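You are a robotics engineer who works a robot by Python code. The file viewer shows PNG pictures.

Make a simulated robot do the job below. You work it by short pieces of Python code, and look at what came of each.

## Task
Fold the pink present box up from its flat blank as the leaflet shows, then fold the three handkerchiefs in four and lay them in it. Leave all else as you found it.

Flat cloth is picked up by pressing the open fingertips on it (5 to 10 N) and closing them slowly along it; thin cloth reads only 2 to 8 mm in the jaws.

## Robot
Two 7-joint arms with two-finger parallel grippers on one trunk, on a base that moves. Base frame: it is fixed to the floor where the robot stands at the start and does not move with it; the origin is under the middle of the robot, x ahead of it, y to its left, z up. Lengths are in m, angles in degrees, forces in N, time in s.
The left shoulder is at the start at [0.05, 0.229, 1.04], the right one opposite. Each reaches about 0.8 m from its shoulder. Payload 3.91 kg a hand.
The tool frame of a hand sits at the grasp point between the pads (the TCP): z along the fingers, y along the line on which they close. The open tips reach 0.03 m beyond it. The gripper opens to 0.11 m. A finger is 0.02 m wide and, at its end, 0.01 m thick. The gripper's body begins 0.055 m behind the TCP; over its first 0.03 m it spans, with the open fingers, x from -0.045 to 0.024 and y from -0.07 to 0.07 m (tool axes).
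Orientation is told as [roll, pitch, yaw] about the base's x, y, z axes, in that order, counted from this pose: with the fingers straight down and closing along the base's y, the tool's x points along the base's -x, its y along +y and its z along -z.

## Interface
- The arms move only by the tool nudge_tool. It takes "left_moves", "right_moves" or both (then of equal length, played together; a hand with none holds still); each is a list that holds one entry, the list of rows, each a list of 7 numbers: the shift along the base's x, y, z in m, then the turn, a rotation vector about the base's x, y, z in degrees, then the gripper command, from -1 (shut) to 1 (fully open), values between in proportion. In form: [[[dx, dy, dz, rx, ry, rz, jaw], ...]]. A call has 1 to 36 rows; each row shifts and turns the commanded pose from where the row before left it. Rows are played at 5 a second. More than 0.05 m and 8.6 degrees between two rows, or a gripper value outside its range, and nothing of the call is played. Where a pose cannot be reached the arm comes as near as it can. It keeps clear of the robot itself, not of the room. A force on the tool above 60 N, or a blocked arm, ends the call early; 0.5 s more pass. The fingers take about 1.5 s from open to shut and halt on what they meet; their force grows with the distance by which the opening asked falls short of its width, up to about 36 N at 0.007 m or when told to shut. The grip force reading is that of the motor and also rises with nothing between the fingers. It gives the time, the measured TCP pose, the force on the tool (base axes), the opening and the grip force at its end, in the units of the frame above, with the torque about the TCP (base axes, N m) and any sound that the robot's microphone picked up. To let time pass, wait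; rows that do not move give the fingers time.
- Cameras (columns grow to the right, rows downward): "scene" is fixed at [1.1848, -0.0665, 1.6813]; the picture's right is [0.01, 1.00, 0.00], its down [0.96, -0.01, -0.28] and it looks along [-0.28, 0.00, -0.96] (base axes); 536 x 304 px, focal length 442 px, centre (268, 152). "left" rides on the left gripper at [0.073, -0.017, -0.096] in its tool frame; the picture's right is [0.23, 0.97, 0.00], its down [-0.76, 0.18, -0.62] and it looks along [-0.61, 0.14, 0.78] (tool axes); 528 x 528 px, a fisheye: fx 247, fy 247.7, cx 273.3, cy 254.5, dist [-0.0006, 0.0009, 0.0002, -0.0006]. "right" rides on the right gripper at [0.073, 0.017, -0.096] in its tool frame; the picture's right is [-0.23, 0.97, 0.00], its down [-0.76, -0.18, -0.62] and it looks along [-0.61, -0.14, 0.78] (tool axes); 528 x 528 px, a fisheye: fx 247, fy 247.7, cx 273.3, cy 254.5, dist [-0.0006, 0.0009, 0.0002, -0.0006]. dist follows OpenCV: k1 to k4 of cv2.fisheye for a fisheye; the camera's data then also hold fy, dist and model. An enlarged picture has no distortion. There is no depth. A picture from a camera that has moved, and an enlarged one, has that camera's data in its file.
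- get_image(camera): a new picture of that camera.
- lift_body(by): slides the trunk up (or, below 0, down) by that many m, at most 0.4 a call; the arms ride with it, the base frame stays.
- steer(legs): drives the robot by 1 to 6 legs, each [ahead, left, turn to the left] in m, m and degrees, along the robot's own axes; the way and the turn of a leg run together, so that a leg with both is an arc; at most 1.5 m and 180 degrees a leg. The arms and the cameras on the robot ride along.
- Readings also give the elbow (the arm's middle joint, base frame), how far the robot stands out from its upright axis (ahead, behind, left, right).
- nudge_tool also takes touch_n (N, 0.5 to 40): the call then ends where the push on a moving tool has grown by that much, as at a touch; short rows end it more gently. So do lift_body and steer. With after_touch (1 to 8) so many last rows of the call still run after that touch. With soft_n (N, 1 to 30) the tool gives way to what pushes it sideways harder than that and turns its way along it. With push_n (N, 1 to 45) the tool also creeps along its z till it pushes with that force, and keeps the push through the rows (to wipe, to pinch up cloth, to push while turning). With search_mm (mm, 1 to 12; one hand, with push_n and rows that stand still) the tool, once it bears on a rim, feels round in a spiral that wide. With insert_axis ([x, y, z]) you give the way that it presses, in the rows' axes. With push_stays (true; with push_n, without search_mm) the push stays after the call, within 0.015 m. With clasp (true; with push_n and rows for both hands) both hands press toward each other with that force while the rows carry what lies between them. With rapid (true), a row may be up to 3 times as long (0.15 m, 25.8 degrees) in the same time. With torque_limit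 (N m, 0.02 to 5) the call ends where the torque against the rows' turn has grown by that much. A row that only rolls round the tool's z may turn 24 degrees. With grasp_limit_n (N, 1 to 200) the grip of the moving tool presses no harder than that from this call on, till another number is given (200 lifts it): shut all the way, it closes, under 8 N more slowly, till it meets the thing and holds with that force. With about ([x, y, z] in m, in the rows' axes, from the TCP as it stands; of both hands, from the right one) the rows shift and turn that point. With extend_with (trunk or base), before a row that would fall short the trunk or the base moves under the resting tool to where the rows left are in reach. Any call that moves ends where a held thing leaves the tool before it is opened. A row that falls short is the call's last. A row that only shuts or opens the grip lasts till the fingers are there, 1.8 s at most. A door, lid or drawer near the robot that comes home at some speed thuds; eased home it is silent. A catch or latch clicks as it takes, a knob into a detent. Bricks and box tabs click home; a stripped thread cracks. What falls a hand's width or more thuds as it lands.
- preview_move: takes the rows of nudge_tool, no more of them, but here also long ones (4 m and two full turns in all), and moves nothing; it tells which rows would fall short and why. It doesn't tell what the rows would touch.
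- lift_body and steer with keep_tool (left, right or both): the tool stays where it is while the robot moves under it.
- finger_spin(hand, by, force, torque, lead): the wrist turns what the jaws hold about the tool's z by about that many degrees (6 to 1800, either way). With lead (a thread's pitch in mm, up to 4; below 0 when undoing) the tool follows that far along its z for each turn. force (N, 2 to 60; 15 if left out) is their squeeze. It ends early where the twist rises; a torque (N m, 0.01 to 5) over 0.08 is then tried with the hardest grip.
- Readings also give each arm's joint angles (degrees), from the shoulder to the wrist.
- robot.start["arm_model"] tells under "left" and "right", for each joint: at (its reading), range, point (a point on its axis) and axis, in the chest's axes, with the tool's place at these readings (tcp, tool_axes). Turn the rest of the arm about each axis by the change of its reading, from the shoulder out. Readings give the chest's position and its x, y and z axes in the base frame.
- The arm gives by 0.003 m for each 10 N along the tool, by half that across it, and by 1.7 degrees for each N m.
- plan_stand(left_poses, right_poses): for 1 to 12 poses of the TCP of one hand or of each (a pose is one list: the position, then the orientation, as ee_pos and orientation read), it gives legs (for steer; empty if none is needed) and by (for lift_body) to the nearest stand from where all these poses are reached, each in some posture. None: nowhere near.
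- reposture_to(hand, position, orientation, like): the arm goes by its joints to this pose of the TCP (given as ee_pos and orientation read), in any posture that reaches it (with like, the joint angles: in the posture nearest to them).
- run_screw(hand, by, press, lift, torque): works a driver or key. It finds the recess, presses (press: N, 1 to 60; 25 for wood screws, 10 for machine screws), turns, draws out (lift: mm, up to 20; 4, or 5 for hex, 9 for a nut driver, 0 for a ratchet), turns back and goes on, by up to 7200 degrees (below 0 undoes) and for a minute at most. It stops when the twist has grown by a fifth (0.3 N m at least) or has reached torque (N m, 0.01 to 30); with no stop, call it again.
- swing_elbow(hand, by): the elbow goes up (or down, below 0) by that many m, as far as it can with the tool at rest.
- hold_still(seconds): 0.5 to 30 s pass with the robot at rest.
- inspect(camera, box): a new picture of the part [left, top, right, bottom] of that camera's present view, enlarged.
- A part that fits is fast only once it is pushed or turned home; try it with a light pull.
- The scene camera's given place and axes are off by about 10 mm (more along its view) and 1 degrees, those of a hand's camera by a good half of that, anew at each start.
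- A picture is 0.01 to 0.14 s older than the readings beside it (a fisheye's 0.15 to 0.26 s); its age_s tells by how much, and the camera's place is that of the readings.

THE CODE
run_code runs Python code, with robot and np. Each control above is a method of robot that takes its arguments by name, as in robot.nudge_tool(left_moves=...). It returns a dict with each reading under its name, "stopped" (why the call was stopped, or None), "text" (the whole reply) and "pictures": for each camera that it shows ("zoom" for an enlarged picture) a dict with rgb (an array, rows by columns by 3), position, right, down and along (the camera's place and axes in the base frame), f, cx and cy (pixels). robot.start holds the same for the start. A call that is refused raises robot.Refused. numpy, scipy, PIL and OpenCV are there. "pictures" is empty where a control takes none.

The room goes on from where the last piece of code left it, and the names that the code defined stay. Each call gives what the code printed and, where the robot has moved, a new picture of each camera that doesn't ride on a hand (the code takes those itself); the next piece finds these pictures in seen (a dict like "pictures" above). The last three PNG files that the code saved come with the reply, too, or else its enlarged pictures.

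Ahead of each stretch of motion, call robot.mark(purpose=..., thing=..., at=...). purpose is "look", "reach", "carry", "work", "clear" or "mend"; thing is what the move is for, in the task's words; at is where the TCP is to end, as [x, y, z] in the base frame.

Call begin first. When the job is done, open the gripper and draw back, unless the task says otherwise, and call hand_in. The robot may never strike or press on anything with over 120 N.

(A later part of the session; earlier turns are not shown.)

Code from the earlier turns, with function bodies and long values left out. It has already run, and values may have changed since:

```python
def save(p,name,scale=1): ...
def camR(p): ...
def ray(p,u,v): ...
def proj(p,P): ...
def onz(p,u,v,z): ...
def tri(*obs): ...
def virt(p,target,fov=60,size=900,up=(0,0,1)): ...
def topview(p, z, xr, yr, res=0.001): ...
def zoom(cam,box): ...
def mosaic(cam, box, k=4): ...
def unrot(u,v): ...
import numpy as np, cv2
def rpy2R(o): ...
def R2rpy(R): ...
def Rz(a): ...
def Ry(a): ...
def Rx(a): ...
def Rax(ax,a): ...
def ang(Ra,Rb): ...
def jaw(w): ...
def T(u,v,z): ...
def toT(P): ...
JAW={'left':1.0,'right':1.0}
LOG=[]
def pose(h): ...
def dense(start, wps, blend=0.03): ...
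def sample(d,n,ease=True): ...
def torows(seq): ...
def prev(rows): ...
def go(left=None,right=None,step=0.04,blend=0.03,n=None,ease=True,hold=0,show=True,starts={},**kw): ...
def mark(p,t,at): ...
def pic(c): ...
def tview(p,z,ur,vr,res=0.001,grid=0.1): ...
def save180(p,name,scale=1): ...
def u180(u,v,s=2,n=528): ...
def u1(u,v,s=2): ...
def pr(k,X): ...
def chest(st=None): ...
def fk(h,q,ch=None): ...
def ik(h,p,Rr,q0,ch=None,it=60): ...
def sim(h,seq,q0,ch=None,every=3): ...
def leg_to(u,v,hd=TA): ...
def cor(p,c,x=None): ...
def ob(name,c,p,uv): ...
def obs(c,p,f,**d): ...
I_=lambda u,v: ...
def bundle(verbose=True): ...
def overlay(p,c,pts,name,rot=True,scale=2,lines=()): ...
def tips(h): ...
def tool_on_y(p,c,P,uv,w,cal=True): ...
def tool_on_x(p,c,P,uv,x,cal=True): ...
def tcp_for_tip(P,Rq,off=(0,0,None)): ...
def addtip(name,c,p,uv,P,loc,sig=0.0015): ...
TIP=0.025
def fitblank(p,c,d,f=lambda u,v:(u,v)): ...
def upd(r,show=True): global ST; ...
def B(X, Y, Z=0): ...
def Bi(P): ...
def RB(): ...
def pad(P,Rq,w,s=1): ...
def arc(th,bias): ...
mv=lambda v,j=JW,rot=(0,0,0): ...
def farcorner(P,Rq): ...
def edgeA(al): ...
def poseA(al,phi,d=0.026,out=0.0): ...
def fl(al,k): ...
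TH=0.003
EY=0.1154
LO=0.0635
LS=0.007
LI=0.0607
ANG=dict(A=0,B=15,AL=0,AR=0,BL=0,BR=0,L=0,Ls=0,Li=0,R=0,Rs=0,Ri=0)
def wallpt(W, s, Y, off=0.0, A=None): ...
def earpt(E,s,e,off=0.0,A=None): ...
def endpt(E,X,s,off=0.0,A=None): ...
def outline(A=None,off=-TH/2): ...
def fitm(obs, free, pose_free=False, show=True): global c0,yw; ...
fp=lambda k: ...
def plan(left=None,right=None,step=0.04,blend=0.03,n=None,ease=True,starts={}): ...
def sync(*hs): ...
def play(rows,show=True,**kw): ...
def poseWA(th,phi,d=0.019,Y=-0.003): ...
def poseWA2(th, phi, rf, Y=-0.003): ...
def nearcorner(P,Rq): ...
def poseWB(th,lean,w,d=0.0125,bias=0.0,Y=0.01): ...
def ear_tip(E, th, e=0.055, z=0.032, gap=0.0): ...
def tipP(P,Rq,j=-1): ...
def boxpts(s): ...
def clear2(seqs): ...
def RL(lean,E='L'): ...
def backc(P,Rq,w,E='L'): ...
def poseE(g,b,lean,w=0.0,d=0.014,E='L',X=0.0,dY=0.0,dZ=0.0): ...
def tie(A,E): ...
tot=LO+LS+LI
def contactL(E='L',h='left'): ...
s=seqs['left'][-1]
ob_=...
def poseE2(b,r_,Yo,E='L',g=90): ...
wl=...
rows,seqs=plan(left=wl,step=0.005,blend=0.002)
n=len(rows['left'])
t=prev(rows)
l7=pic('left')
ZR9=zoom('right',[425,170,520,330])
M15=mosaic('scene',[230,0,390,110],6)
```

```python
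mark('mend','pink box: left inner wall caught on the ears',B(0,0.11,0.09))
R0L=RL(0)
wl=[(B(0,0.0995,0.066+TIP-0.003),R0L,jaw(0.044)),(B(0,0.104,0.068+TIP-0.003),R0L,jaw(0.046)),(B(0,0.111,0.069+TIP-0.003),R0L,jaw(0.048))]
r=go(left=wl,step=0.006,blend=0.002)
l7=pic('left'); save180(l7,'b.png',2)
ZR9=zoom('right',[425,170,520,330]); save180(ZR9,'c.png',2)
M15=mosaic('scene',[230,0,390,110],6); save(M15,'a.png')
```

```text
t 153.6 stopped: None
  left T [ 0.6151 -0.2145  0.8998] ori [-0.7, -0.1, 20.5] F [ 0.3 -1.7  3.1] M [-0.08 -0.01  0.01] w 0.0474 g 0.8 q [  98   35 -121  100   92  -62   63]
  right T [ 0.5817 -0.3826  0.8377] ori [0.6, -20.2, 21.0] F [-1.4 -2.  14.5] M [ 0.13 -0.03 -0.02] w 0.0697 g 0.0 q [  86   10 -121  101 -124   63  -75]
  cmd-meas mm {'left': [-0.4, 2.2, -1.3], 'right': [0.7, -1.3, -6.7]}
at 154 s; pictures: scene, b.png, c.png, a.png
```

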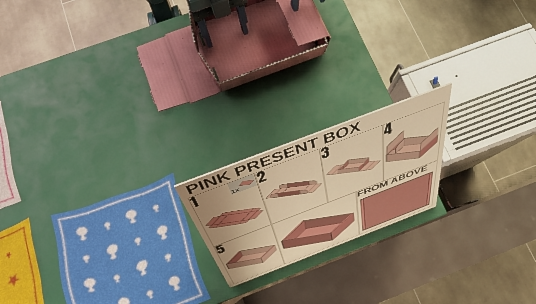

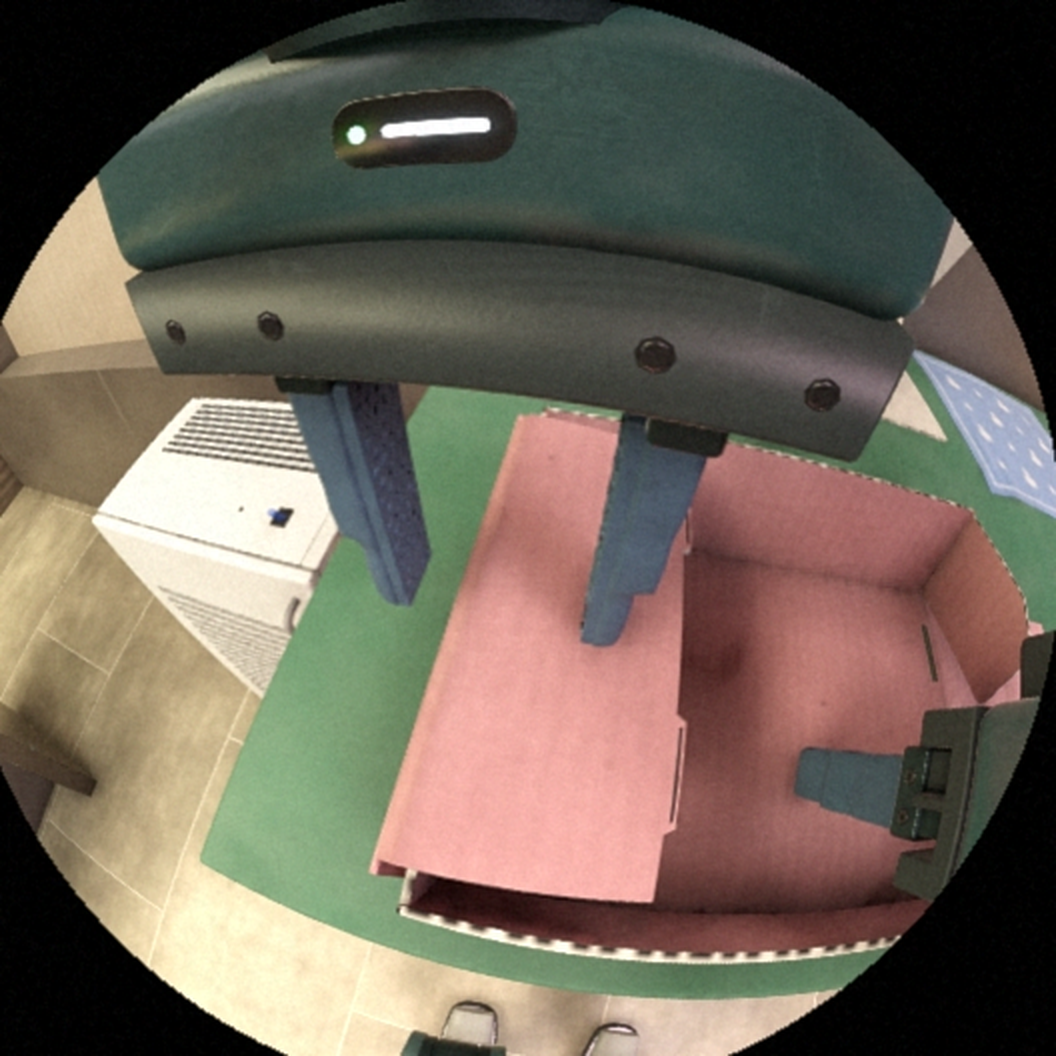

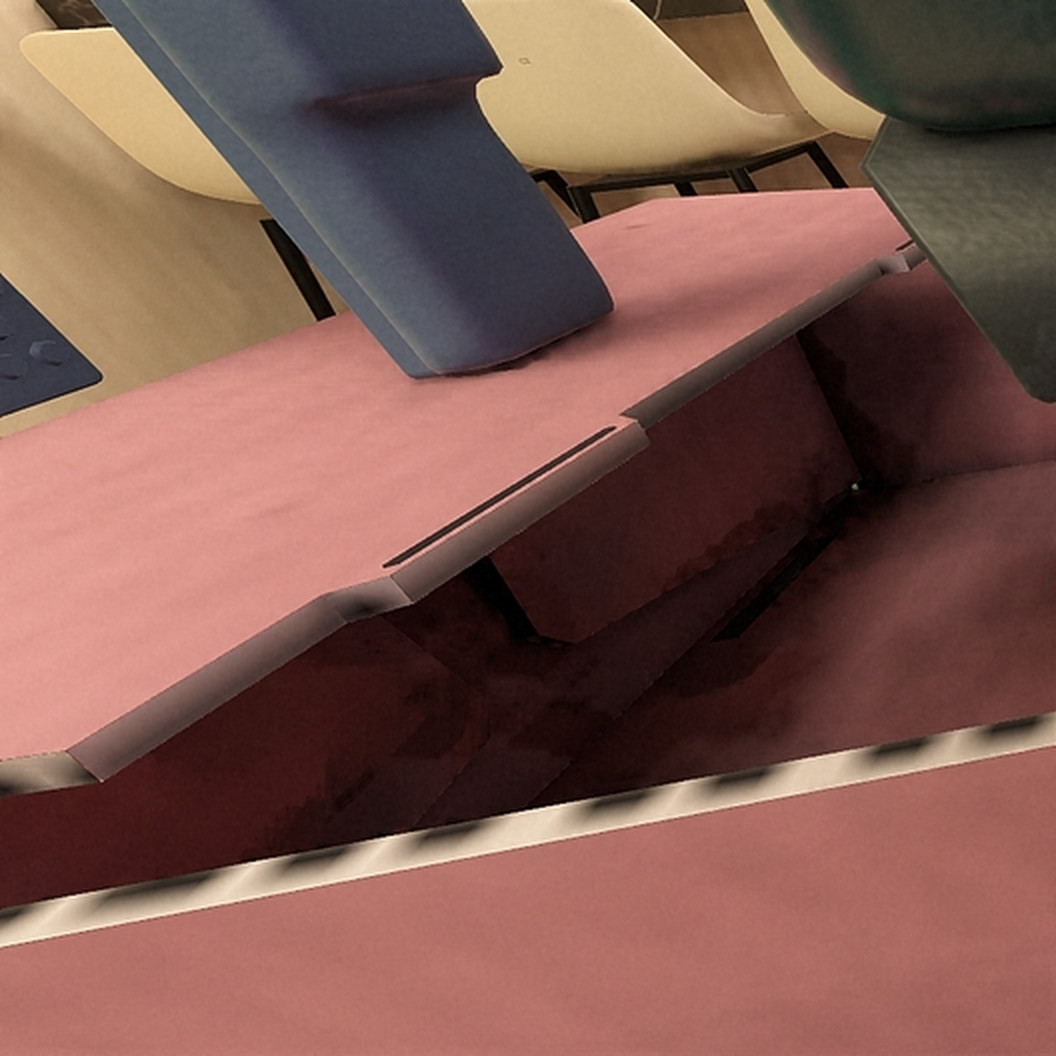

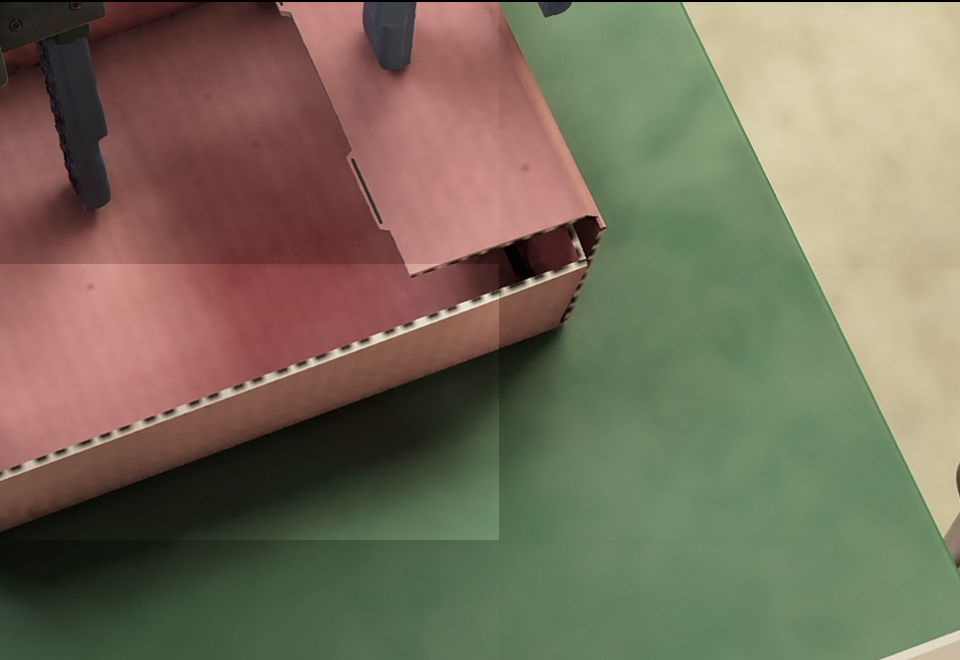

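```python
def straddle(Yi,z,Yo,E='L',X=0.0):
    sy=1 if E=='L' else -1
    return (B(X,sy*(Yi+Yo)/2,z+TIP),RL(0,E),jaw(Yo-Yi))
wl=[straddle(0.0862,0.060,0.130),straddle(0.086,0.053,0.127),straddle(0.088,0.042,0.123),straddle(0.0925,0.033,0.1205)]
rows,seqs=plan(left=wl,step=0.0045,blend=0.002); n=len(rows['left']); t=prev(rows); print(n,t,(clear2(seqs)*1000).min().round())
mark('work','pink box: roll the left inner wall over',wl[-1][0])
r=play(rows,touch_n=15)
l7=pic('left'); save180(l7,'b.png',2)
ZR9=zoom('right',[425,170,520,330]); save180(ZR9,'c.png',2)
M15=mosaic('scene',[230,0,390,110],6); save(M15,'a.png')
```

```text
10 every row is in reach 23.0
t 156.1 stopped: None
  left T [ 0.6153 -0.2193  0.866 ] ori [-0.7, -0.1, 20.8] F [-0.1 -1.9  3.6] M [-0.1   0.01  0.01] w 0.0294 g 0.6 q [  95   32 -123   98   91  -59   64]
  right T [ 0.5816 -0.3825  0.8377] ori [0.6, -20.2, 21.0] F [-1.2 -1.5 14.9] M [ 0.1  -0.07  0.01] w 0.0697 g 0.1 q [  87   11 -121  102 -123   63  -75]
  cmd-meas mm {'left': [-0.6, 2.4, -0.5], 'right': [0.8, -1.4, -6.7]}
at 156 s; pictures: scene, b.png, c.png, a.png
```

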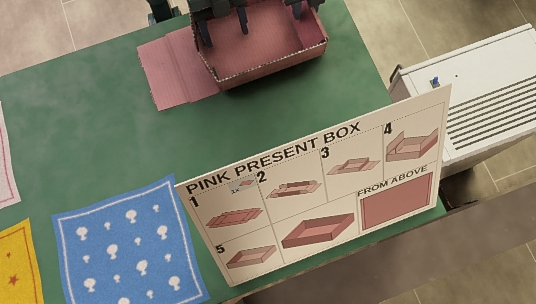

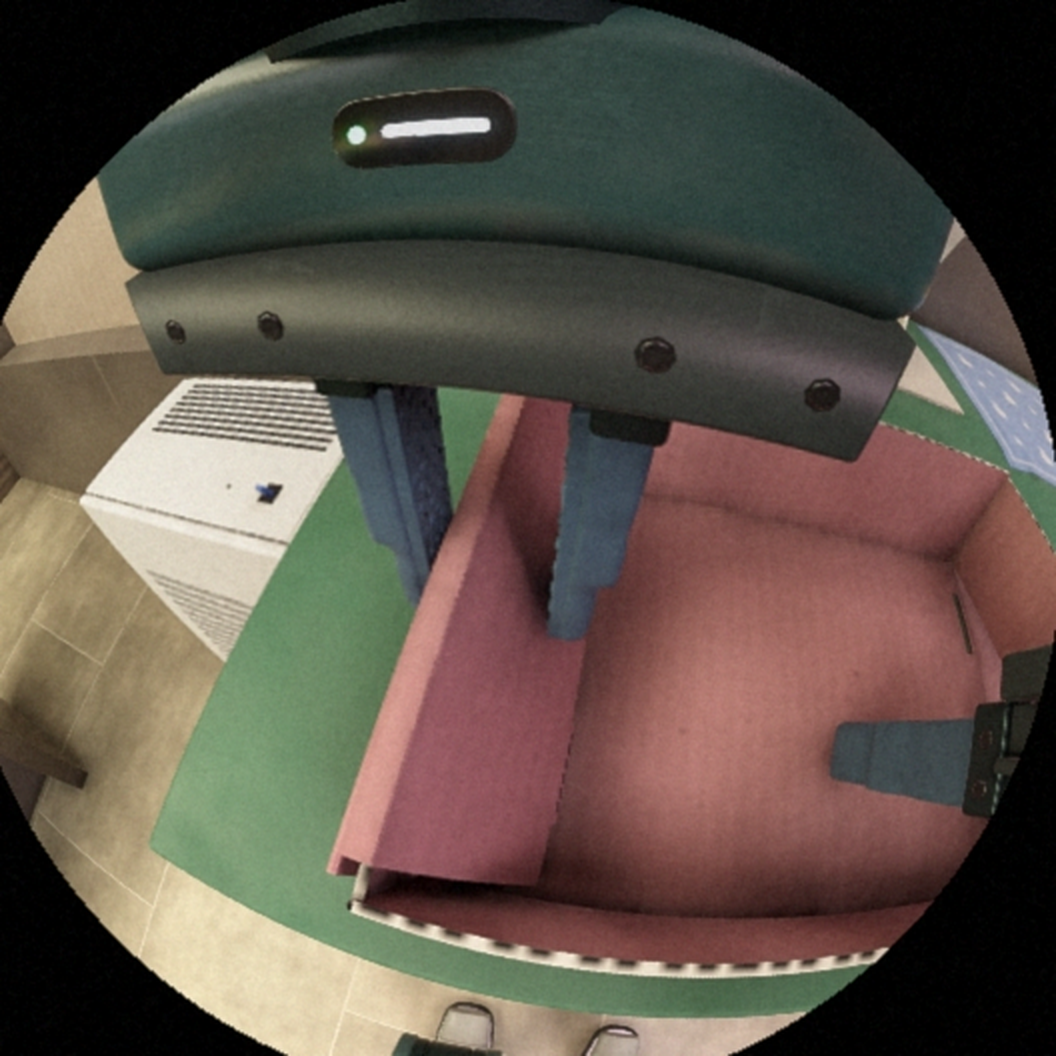

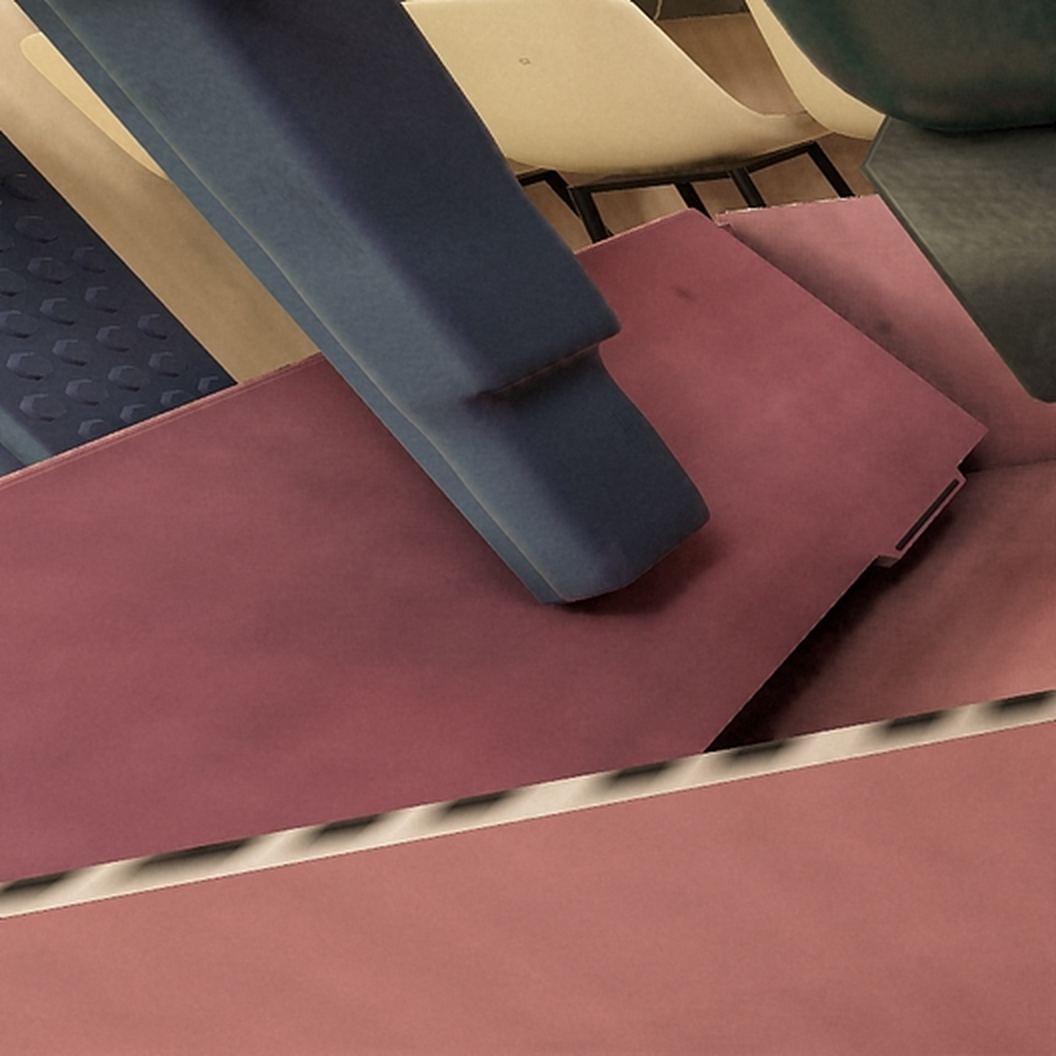

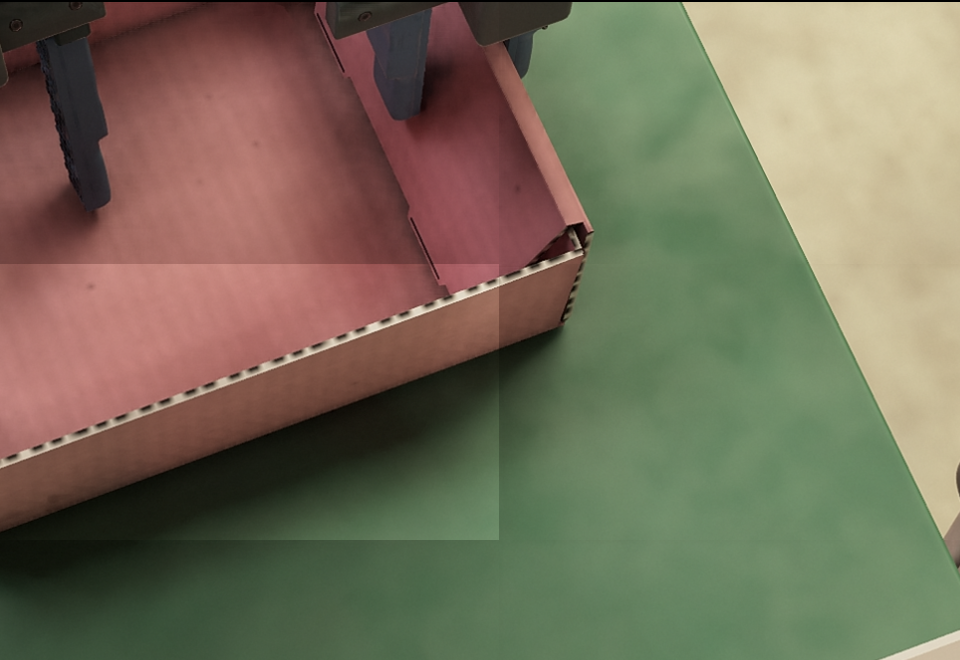

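```python
wl=[straddle(0.098,0.028,0.1195),straddle(0.103,0.024,0.118),straddle(0.1065,0.023,0.1175)]
rows,seqs=plan(left=wl,step=0.004,blend=0.002); n=len(rows['left']); print(n)
rows['left']+=[[0,0,0,0,0,0,rows['left'][-1][6]]]*2
mark('work','pink box: left tabs into their slots',wl[-1][0])
r=play(rows,touch_n=18,grasp_limit_n=20)
l7=pic('left'); save180(l7,'b.png',2)
ZR9=zoom('right',[425,170,520,330]); save180(ZR9,'c.png',2)
M15=mosaic('scene',[230,0,390,110],6); save(M15,'a.png')
```

```text
5
t 158.1 stopped: None
  left T [ 0.615  -0.2141  0.86  ] ori [-1.4, -0.1, 20.9] F [-1.  -2.9 11.5] M [-0.25  0.04  0.06] w 0.0138 g 13.4 q [  94   33 -123   97   90  -58   63]
  right T [ 0.5815 -0.3824  0.8377] ori [0.6, -20.3, 21.0] F [-0.5 -0.7 14.2] M [ 0.09 -0.08  0.01] w 0.0697 g 0.0 q [  87   10 -121  102 -123   63  -75]
  cmd-meas mm {'left': [-0.4, 2.7, -4.5], 'right': [0.9, -1.5, -6.7]}
at 158 s; pictures: scene, b.png, c.png, a.png
```

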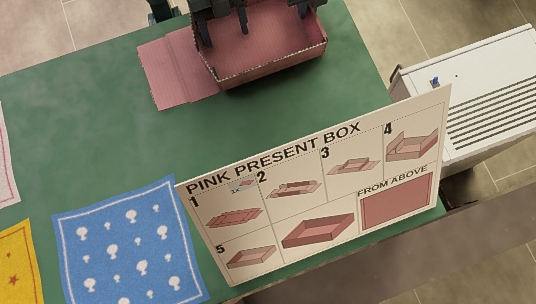

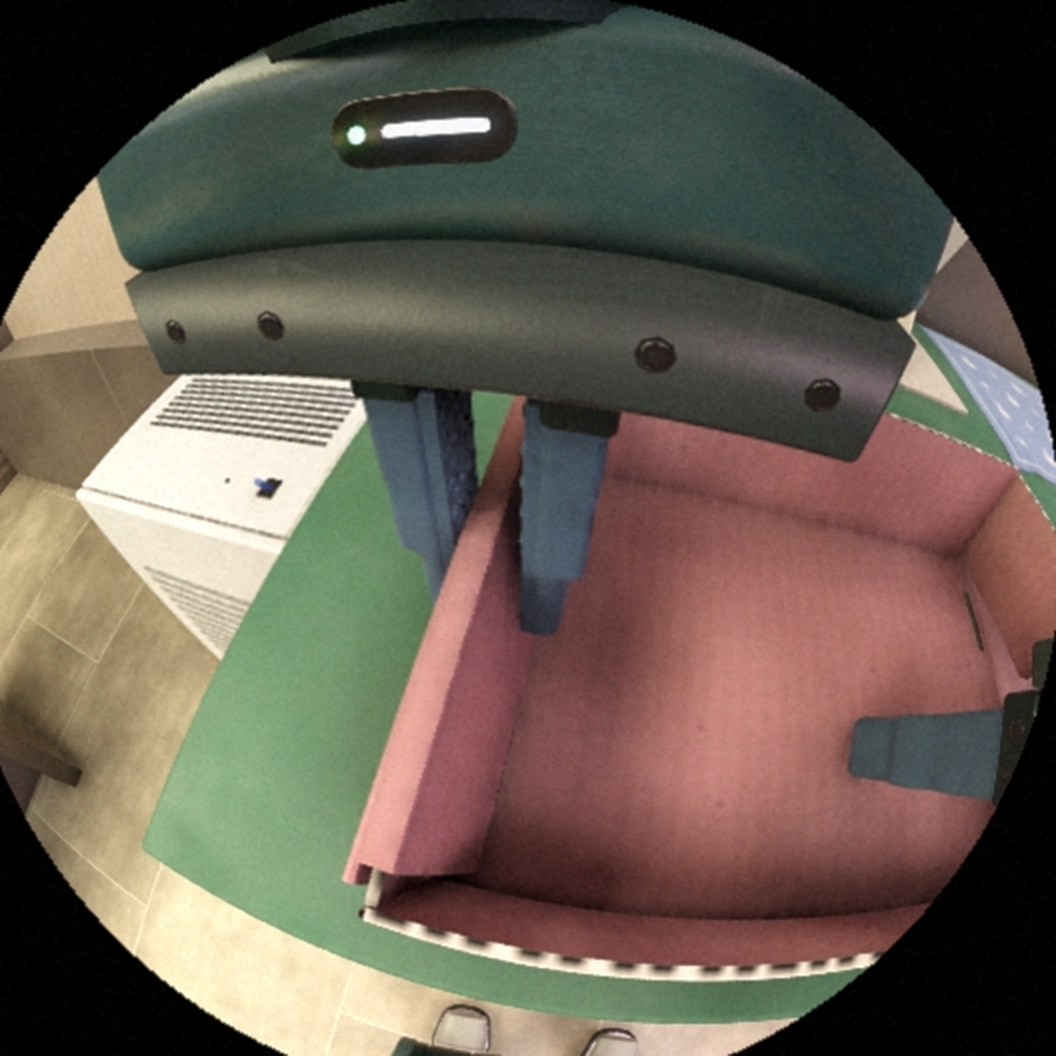

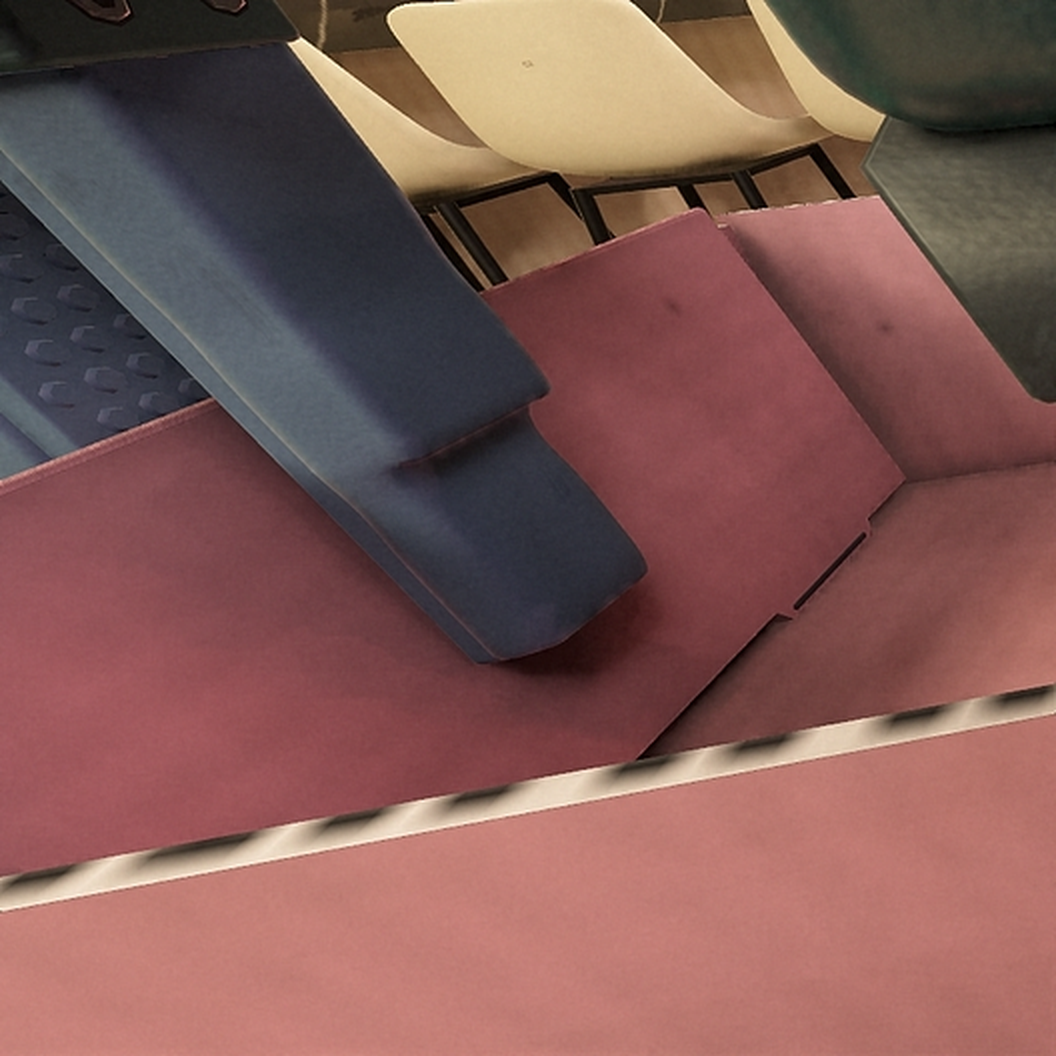

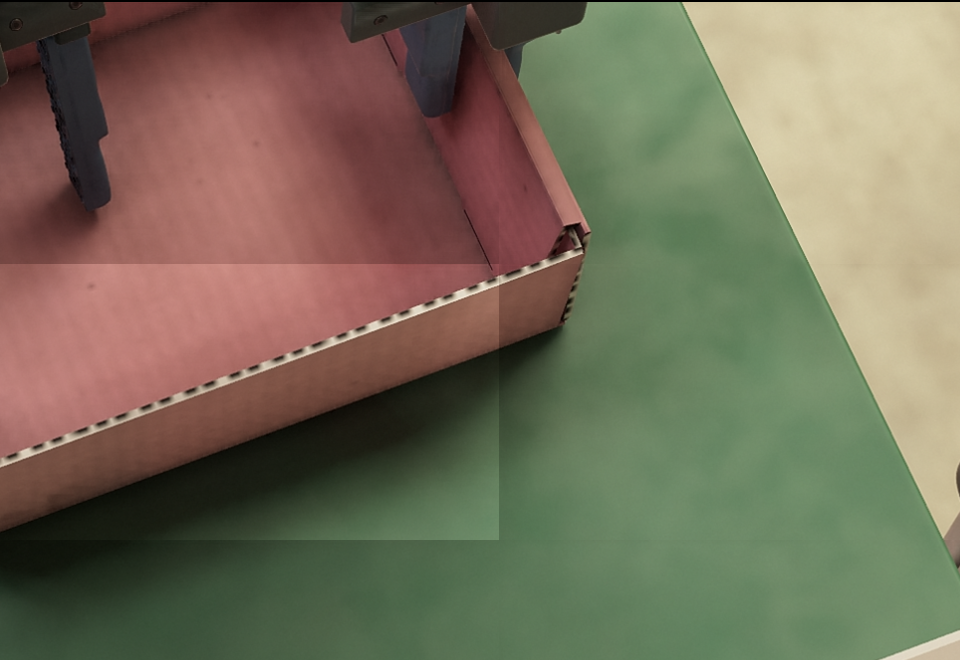

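```python
j=JAW['left']
r=play({'left':[mv([0,-0.0005,0.004],j),mv([0,0,0],-1)]},grasp_limit_n=20)
ZR9=zoom('right',[425,170,520,330]); save180(ZR9,'c.png',2)
M15=mosaic('scene',[270,0,359,60],6); save(M15,'a.png',2)
```

```text
t 159.2 stopped: None
  left T [ 0.6149 -0.2125  0.8604] ori [-0.3, 0.1, 20.9] F [0.8 0.1 3.6] M [0.12 0.03 0.2 ] w 0.0087 g 20.5 q [  94   33 -123   97   90  -59   64]
  right T [ 0.5816 -0.3824  0.8377] ori [0.6, -20.2, 21.0] F [-1.2 -1.8 14.7] M [ 0.12 -0.07  0.02] w 0.0697 g 0.1 q [  87   11 -121  102 -123   63  -75]
  cmd-meas mm {'left': [-0.2, 0.7, -0.9], 'right': [0.8, -1.5, -6.7]}
at 159 s; pictures: scene, c.png, a.png
```

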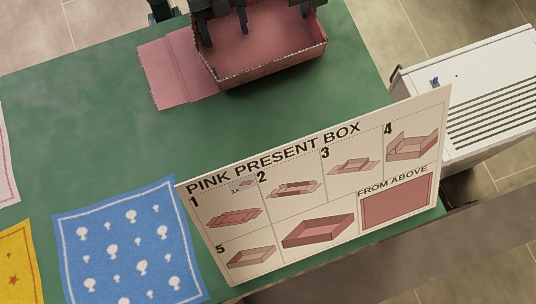

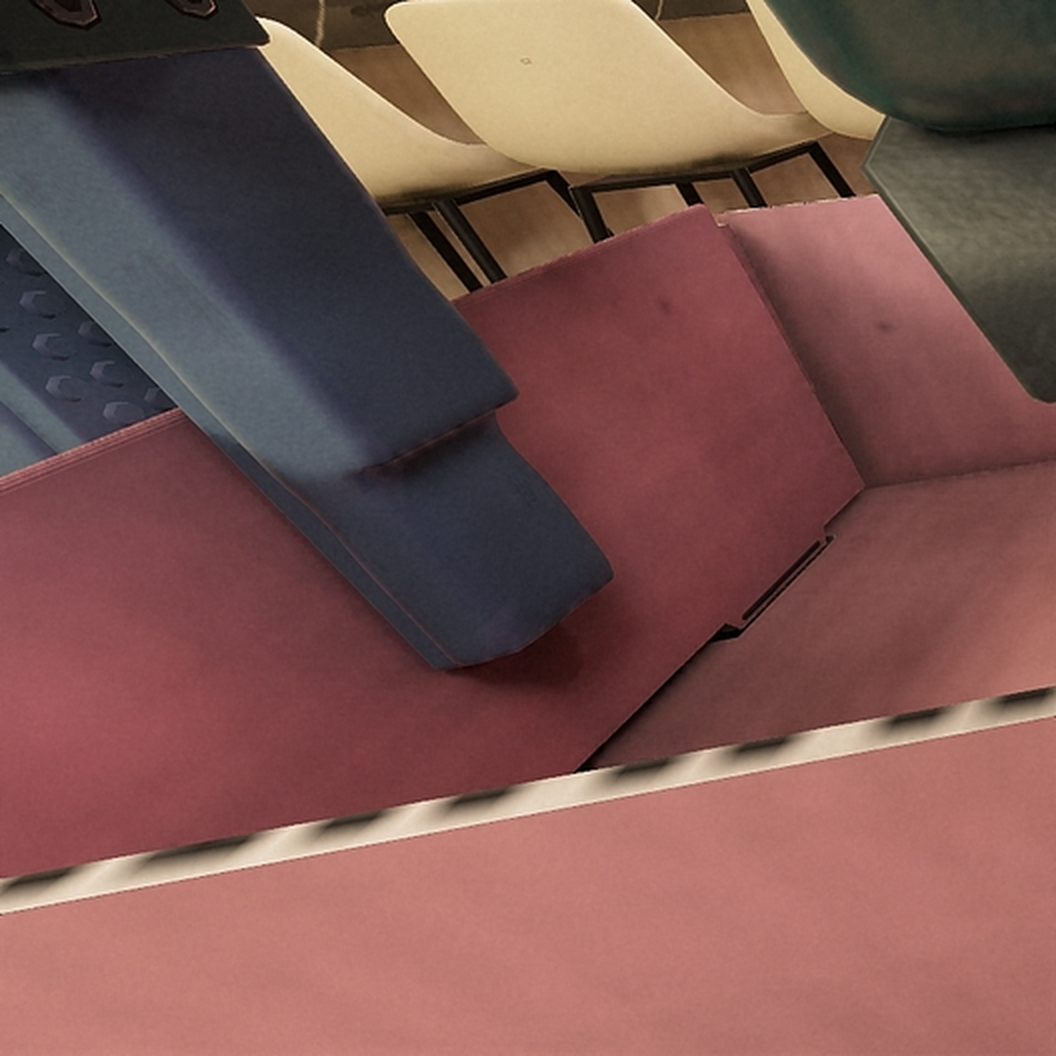

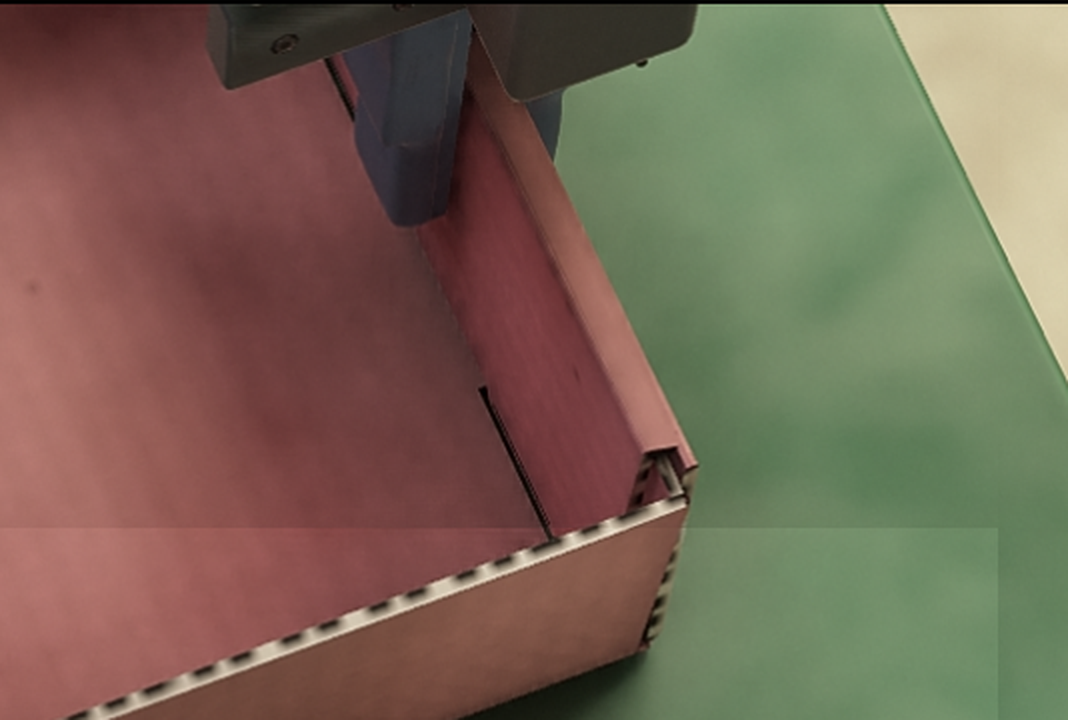

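```python
r=play({'left':[mv([0,0,-0.003],-1)]*3+[mv([0,0,0],-1)]*3})
ZR9=zoom('right',[425,170,520,330]); save180(ZR9,'c.png',2)
M15=mosaic('scene',[270,0,359,60],6); save(M15,'a.png',2)
```

```text
t 160.4 stopped: None
  left T [ 0.6148 -0.2126  0.8602] ori [-0.2, -0.1, 20.8] F [-3.5  3.5 23.4] M [0.19 0.09 0.13] w 0.0087 g 20.4 q [  94   33 -123   97   90  -59   63]
  right T [ 0.5815 -0.3824  0.8377] ori [0.6, -20.4, 21.0] F [ 0.5 -0.7 13.7] M [ 0.1  -0.11  0.01] w 0.0697 g 0.1 q [  87   10 -121  102 -124   63  -75]
  cmd-meas mm {'left': [-0.2, 0.8, -9.7], 'right': [1.0, -1.5, -6.7]}
at 160 s; pictures: scene, c.png, a.png
```

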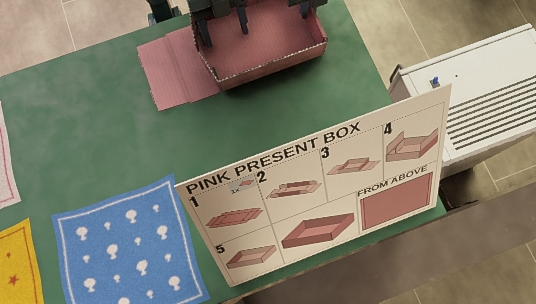

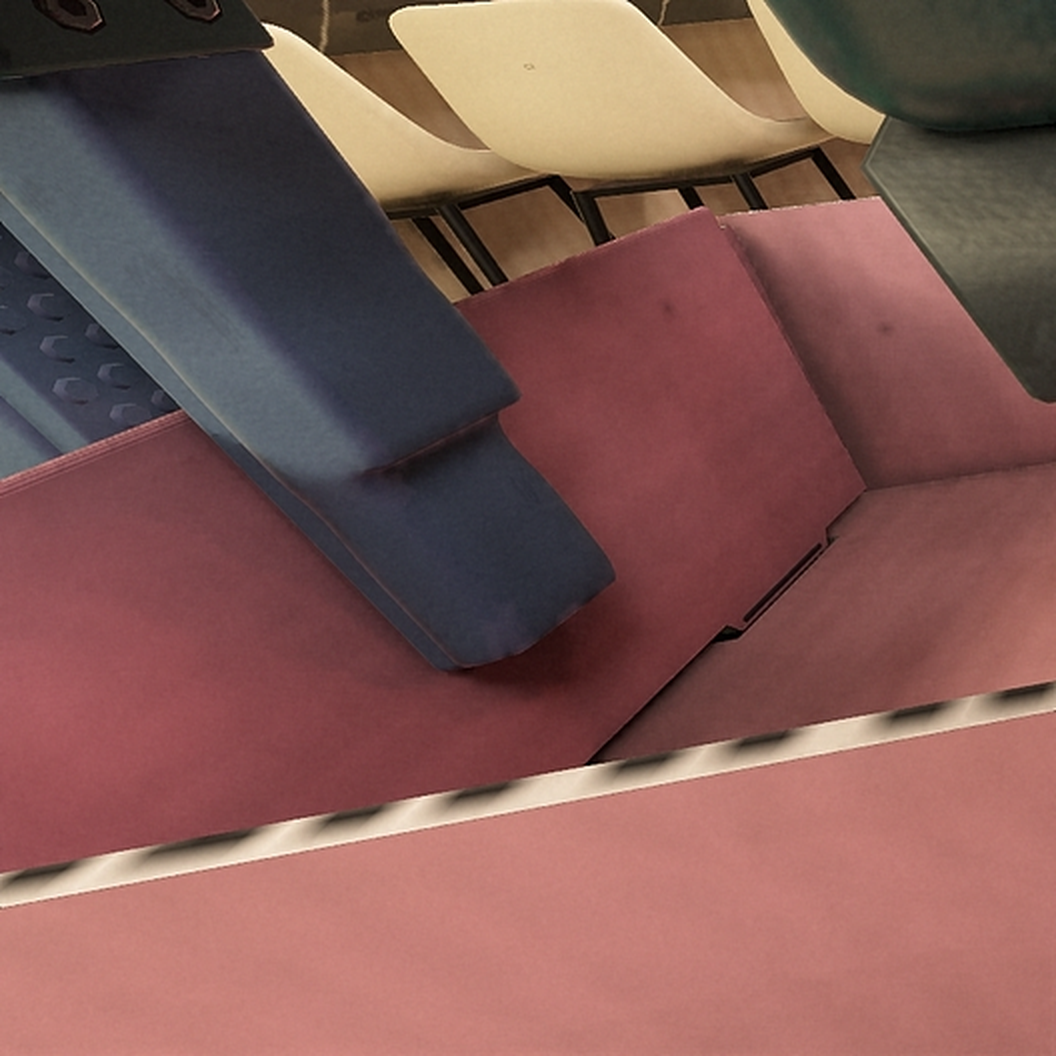

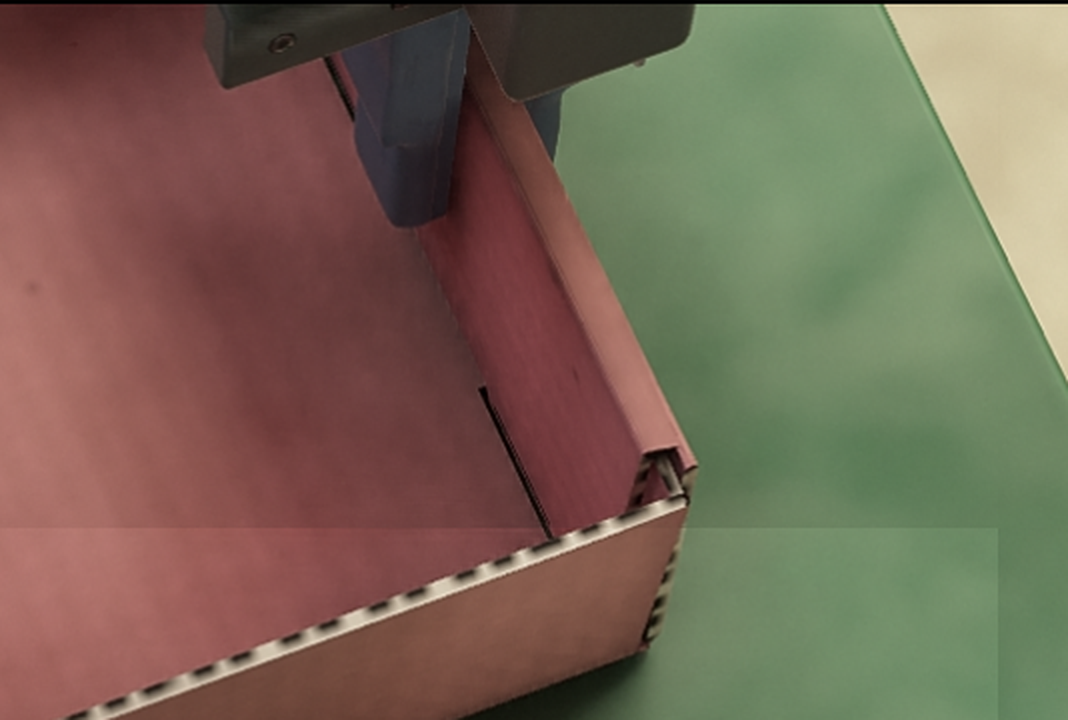

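```python
r=play({'left':[mv([0,0,0],-1)]*4+[mv([0,0,-0.002],-1)]*2+[mv([0,0,0],-1)]*2},grasp_limit_n=8)
ZR9=zoom('right',[425,170,520,330]); save180(ZR9,'c.png',2)
M15=mosaic('scene',[270,0,359,60],6); save(M15,'a.png',2)
```

```text
t 162.1 stopped: None
  left T [ 0.6153 -0.2124  0.8509] ori [-0.3, -0.2, 21.0] F [-0.1  1.2 12. ] M [0.16 0.01 0.09] w 0.0094 g 8.6 q [  93   33 -124   96   89  -58   64]
  right T [ 0.5815 -0.3824  0.8377] ori [0.6, -20.3, 21.0] F [-0.5 -1.2 14.2] M [ 0.12 -0.07  0.03] w 0.0697 g 0.0 q [  87   11 -121  102 -123   63  -75]
  cmd-meas mm {'left': [-0.7, 0.5, -4.4], 'right': [0.9, -1.5, -6.7]}
at 162 s; pictures: scene, c.png, a.png
```

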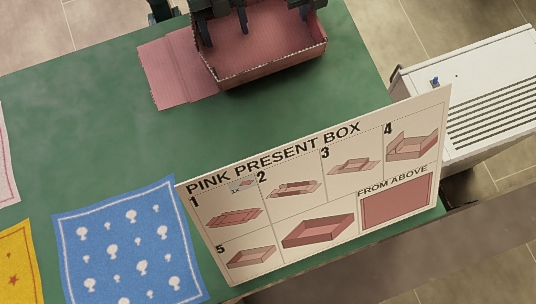

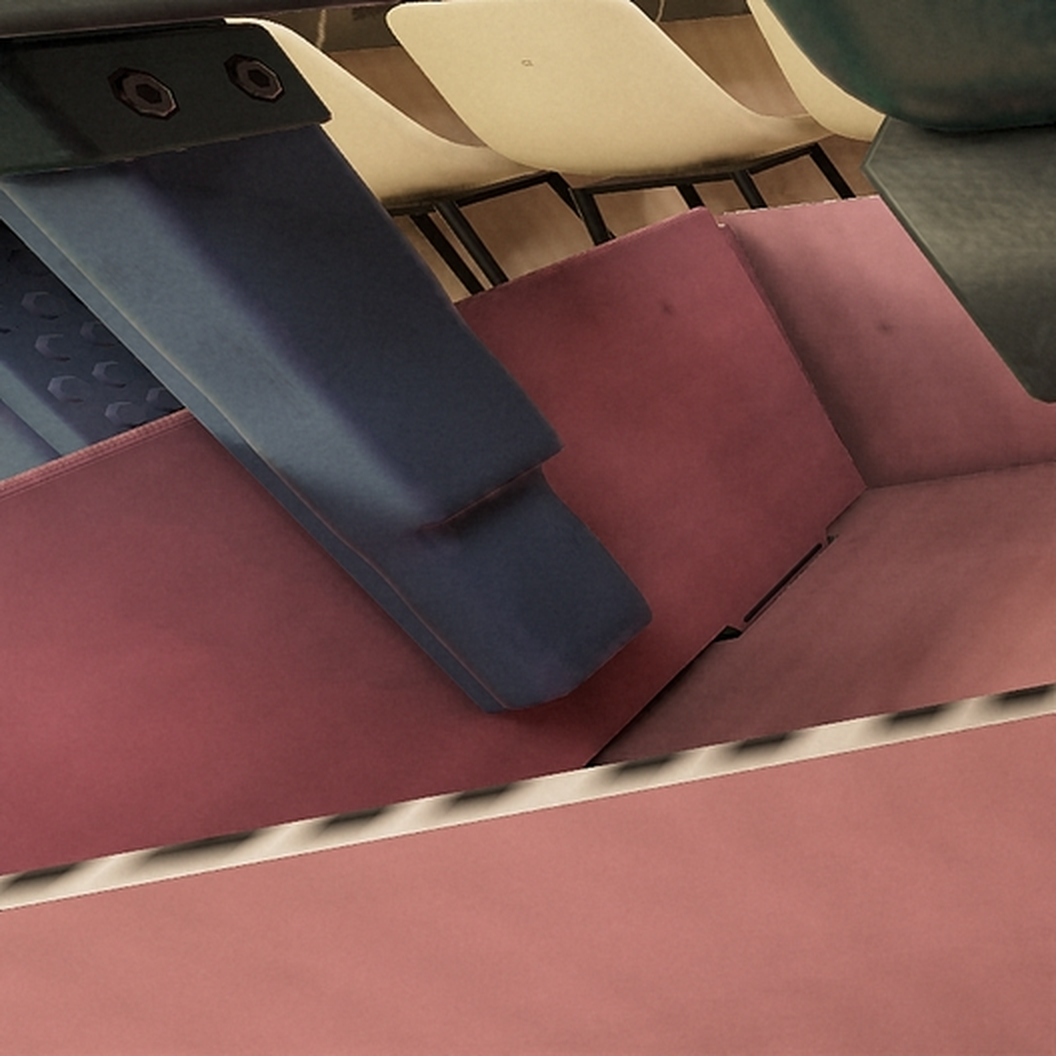

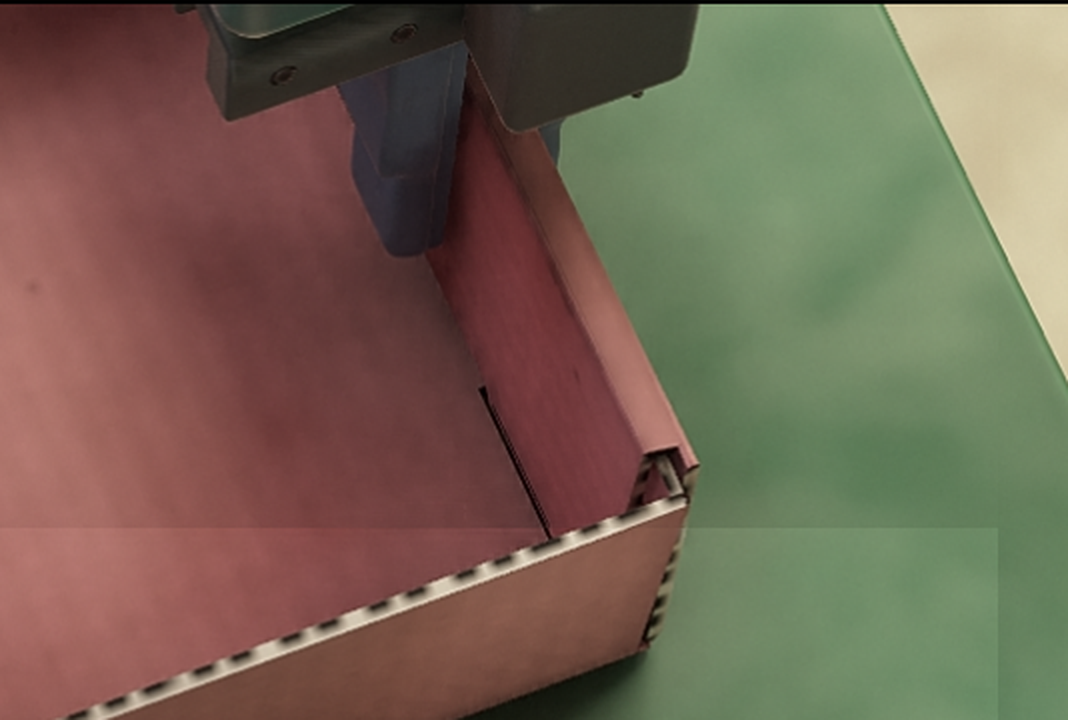

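```python
print([ln for L_ in LOG[-8:] for ln in L_['text'].split('\n') if 'click' in ln or 'sound' in ln or 'heard' in ln])
ZRa=zoom('right',[440,215,480,255]); save180(ZRa,'a.png',2)
ZLa=zoom('left',[300,55,370,125]); save180(ZLa,'b.png',2)
ZSa=zoom('scene',[300,28,345,54]); save(ZSa,'c.png',2)
```

```text
[]
at 162 s; pictures: a.png, b.png, c.png
```

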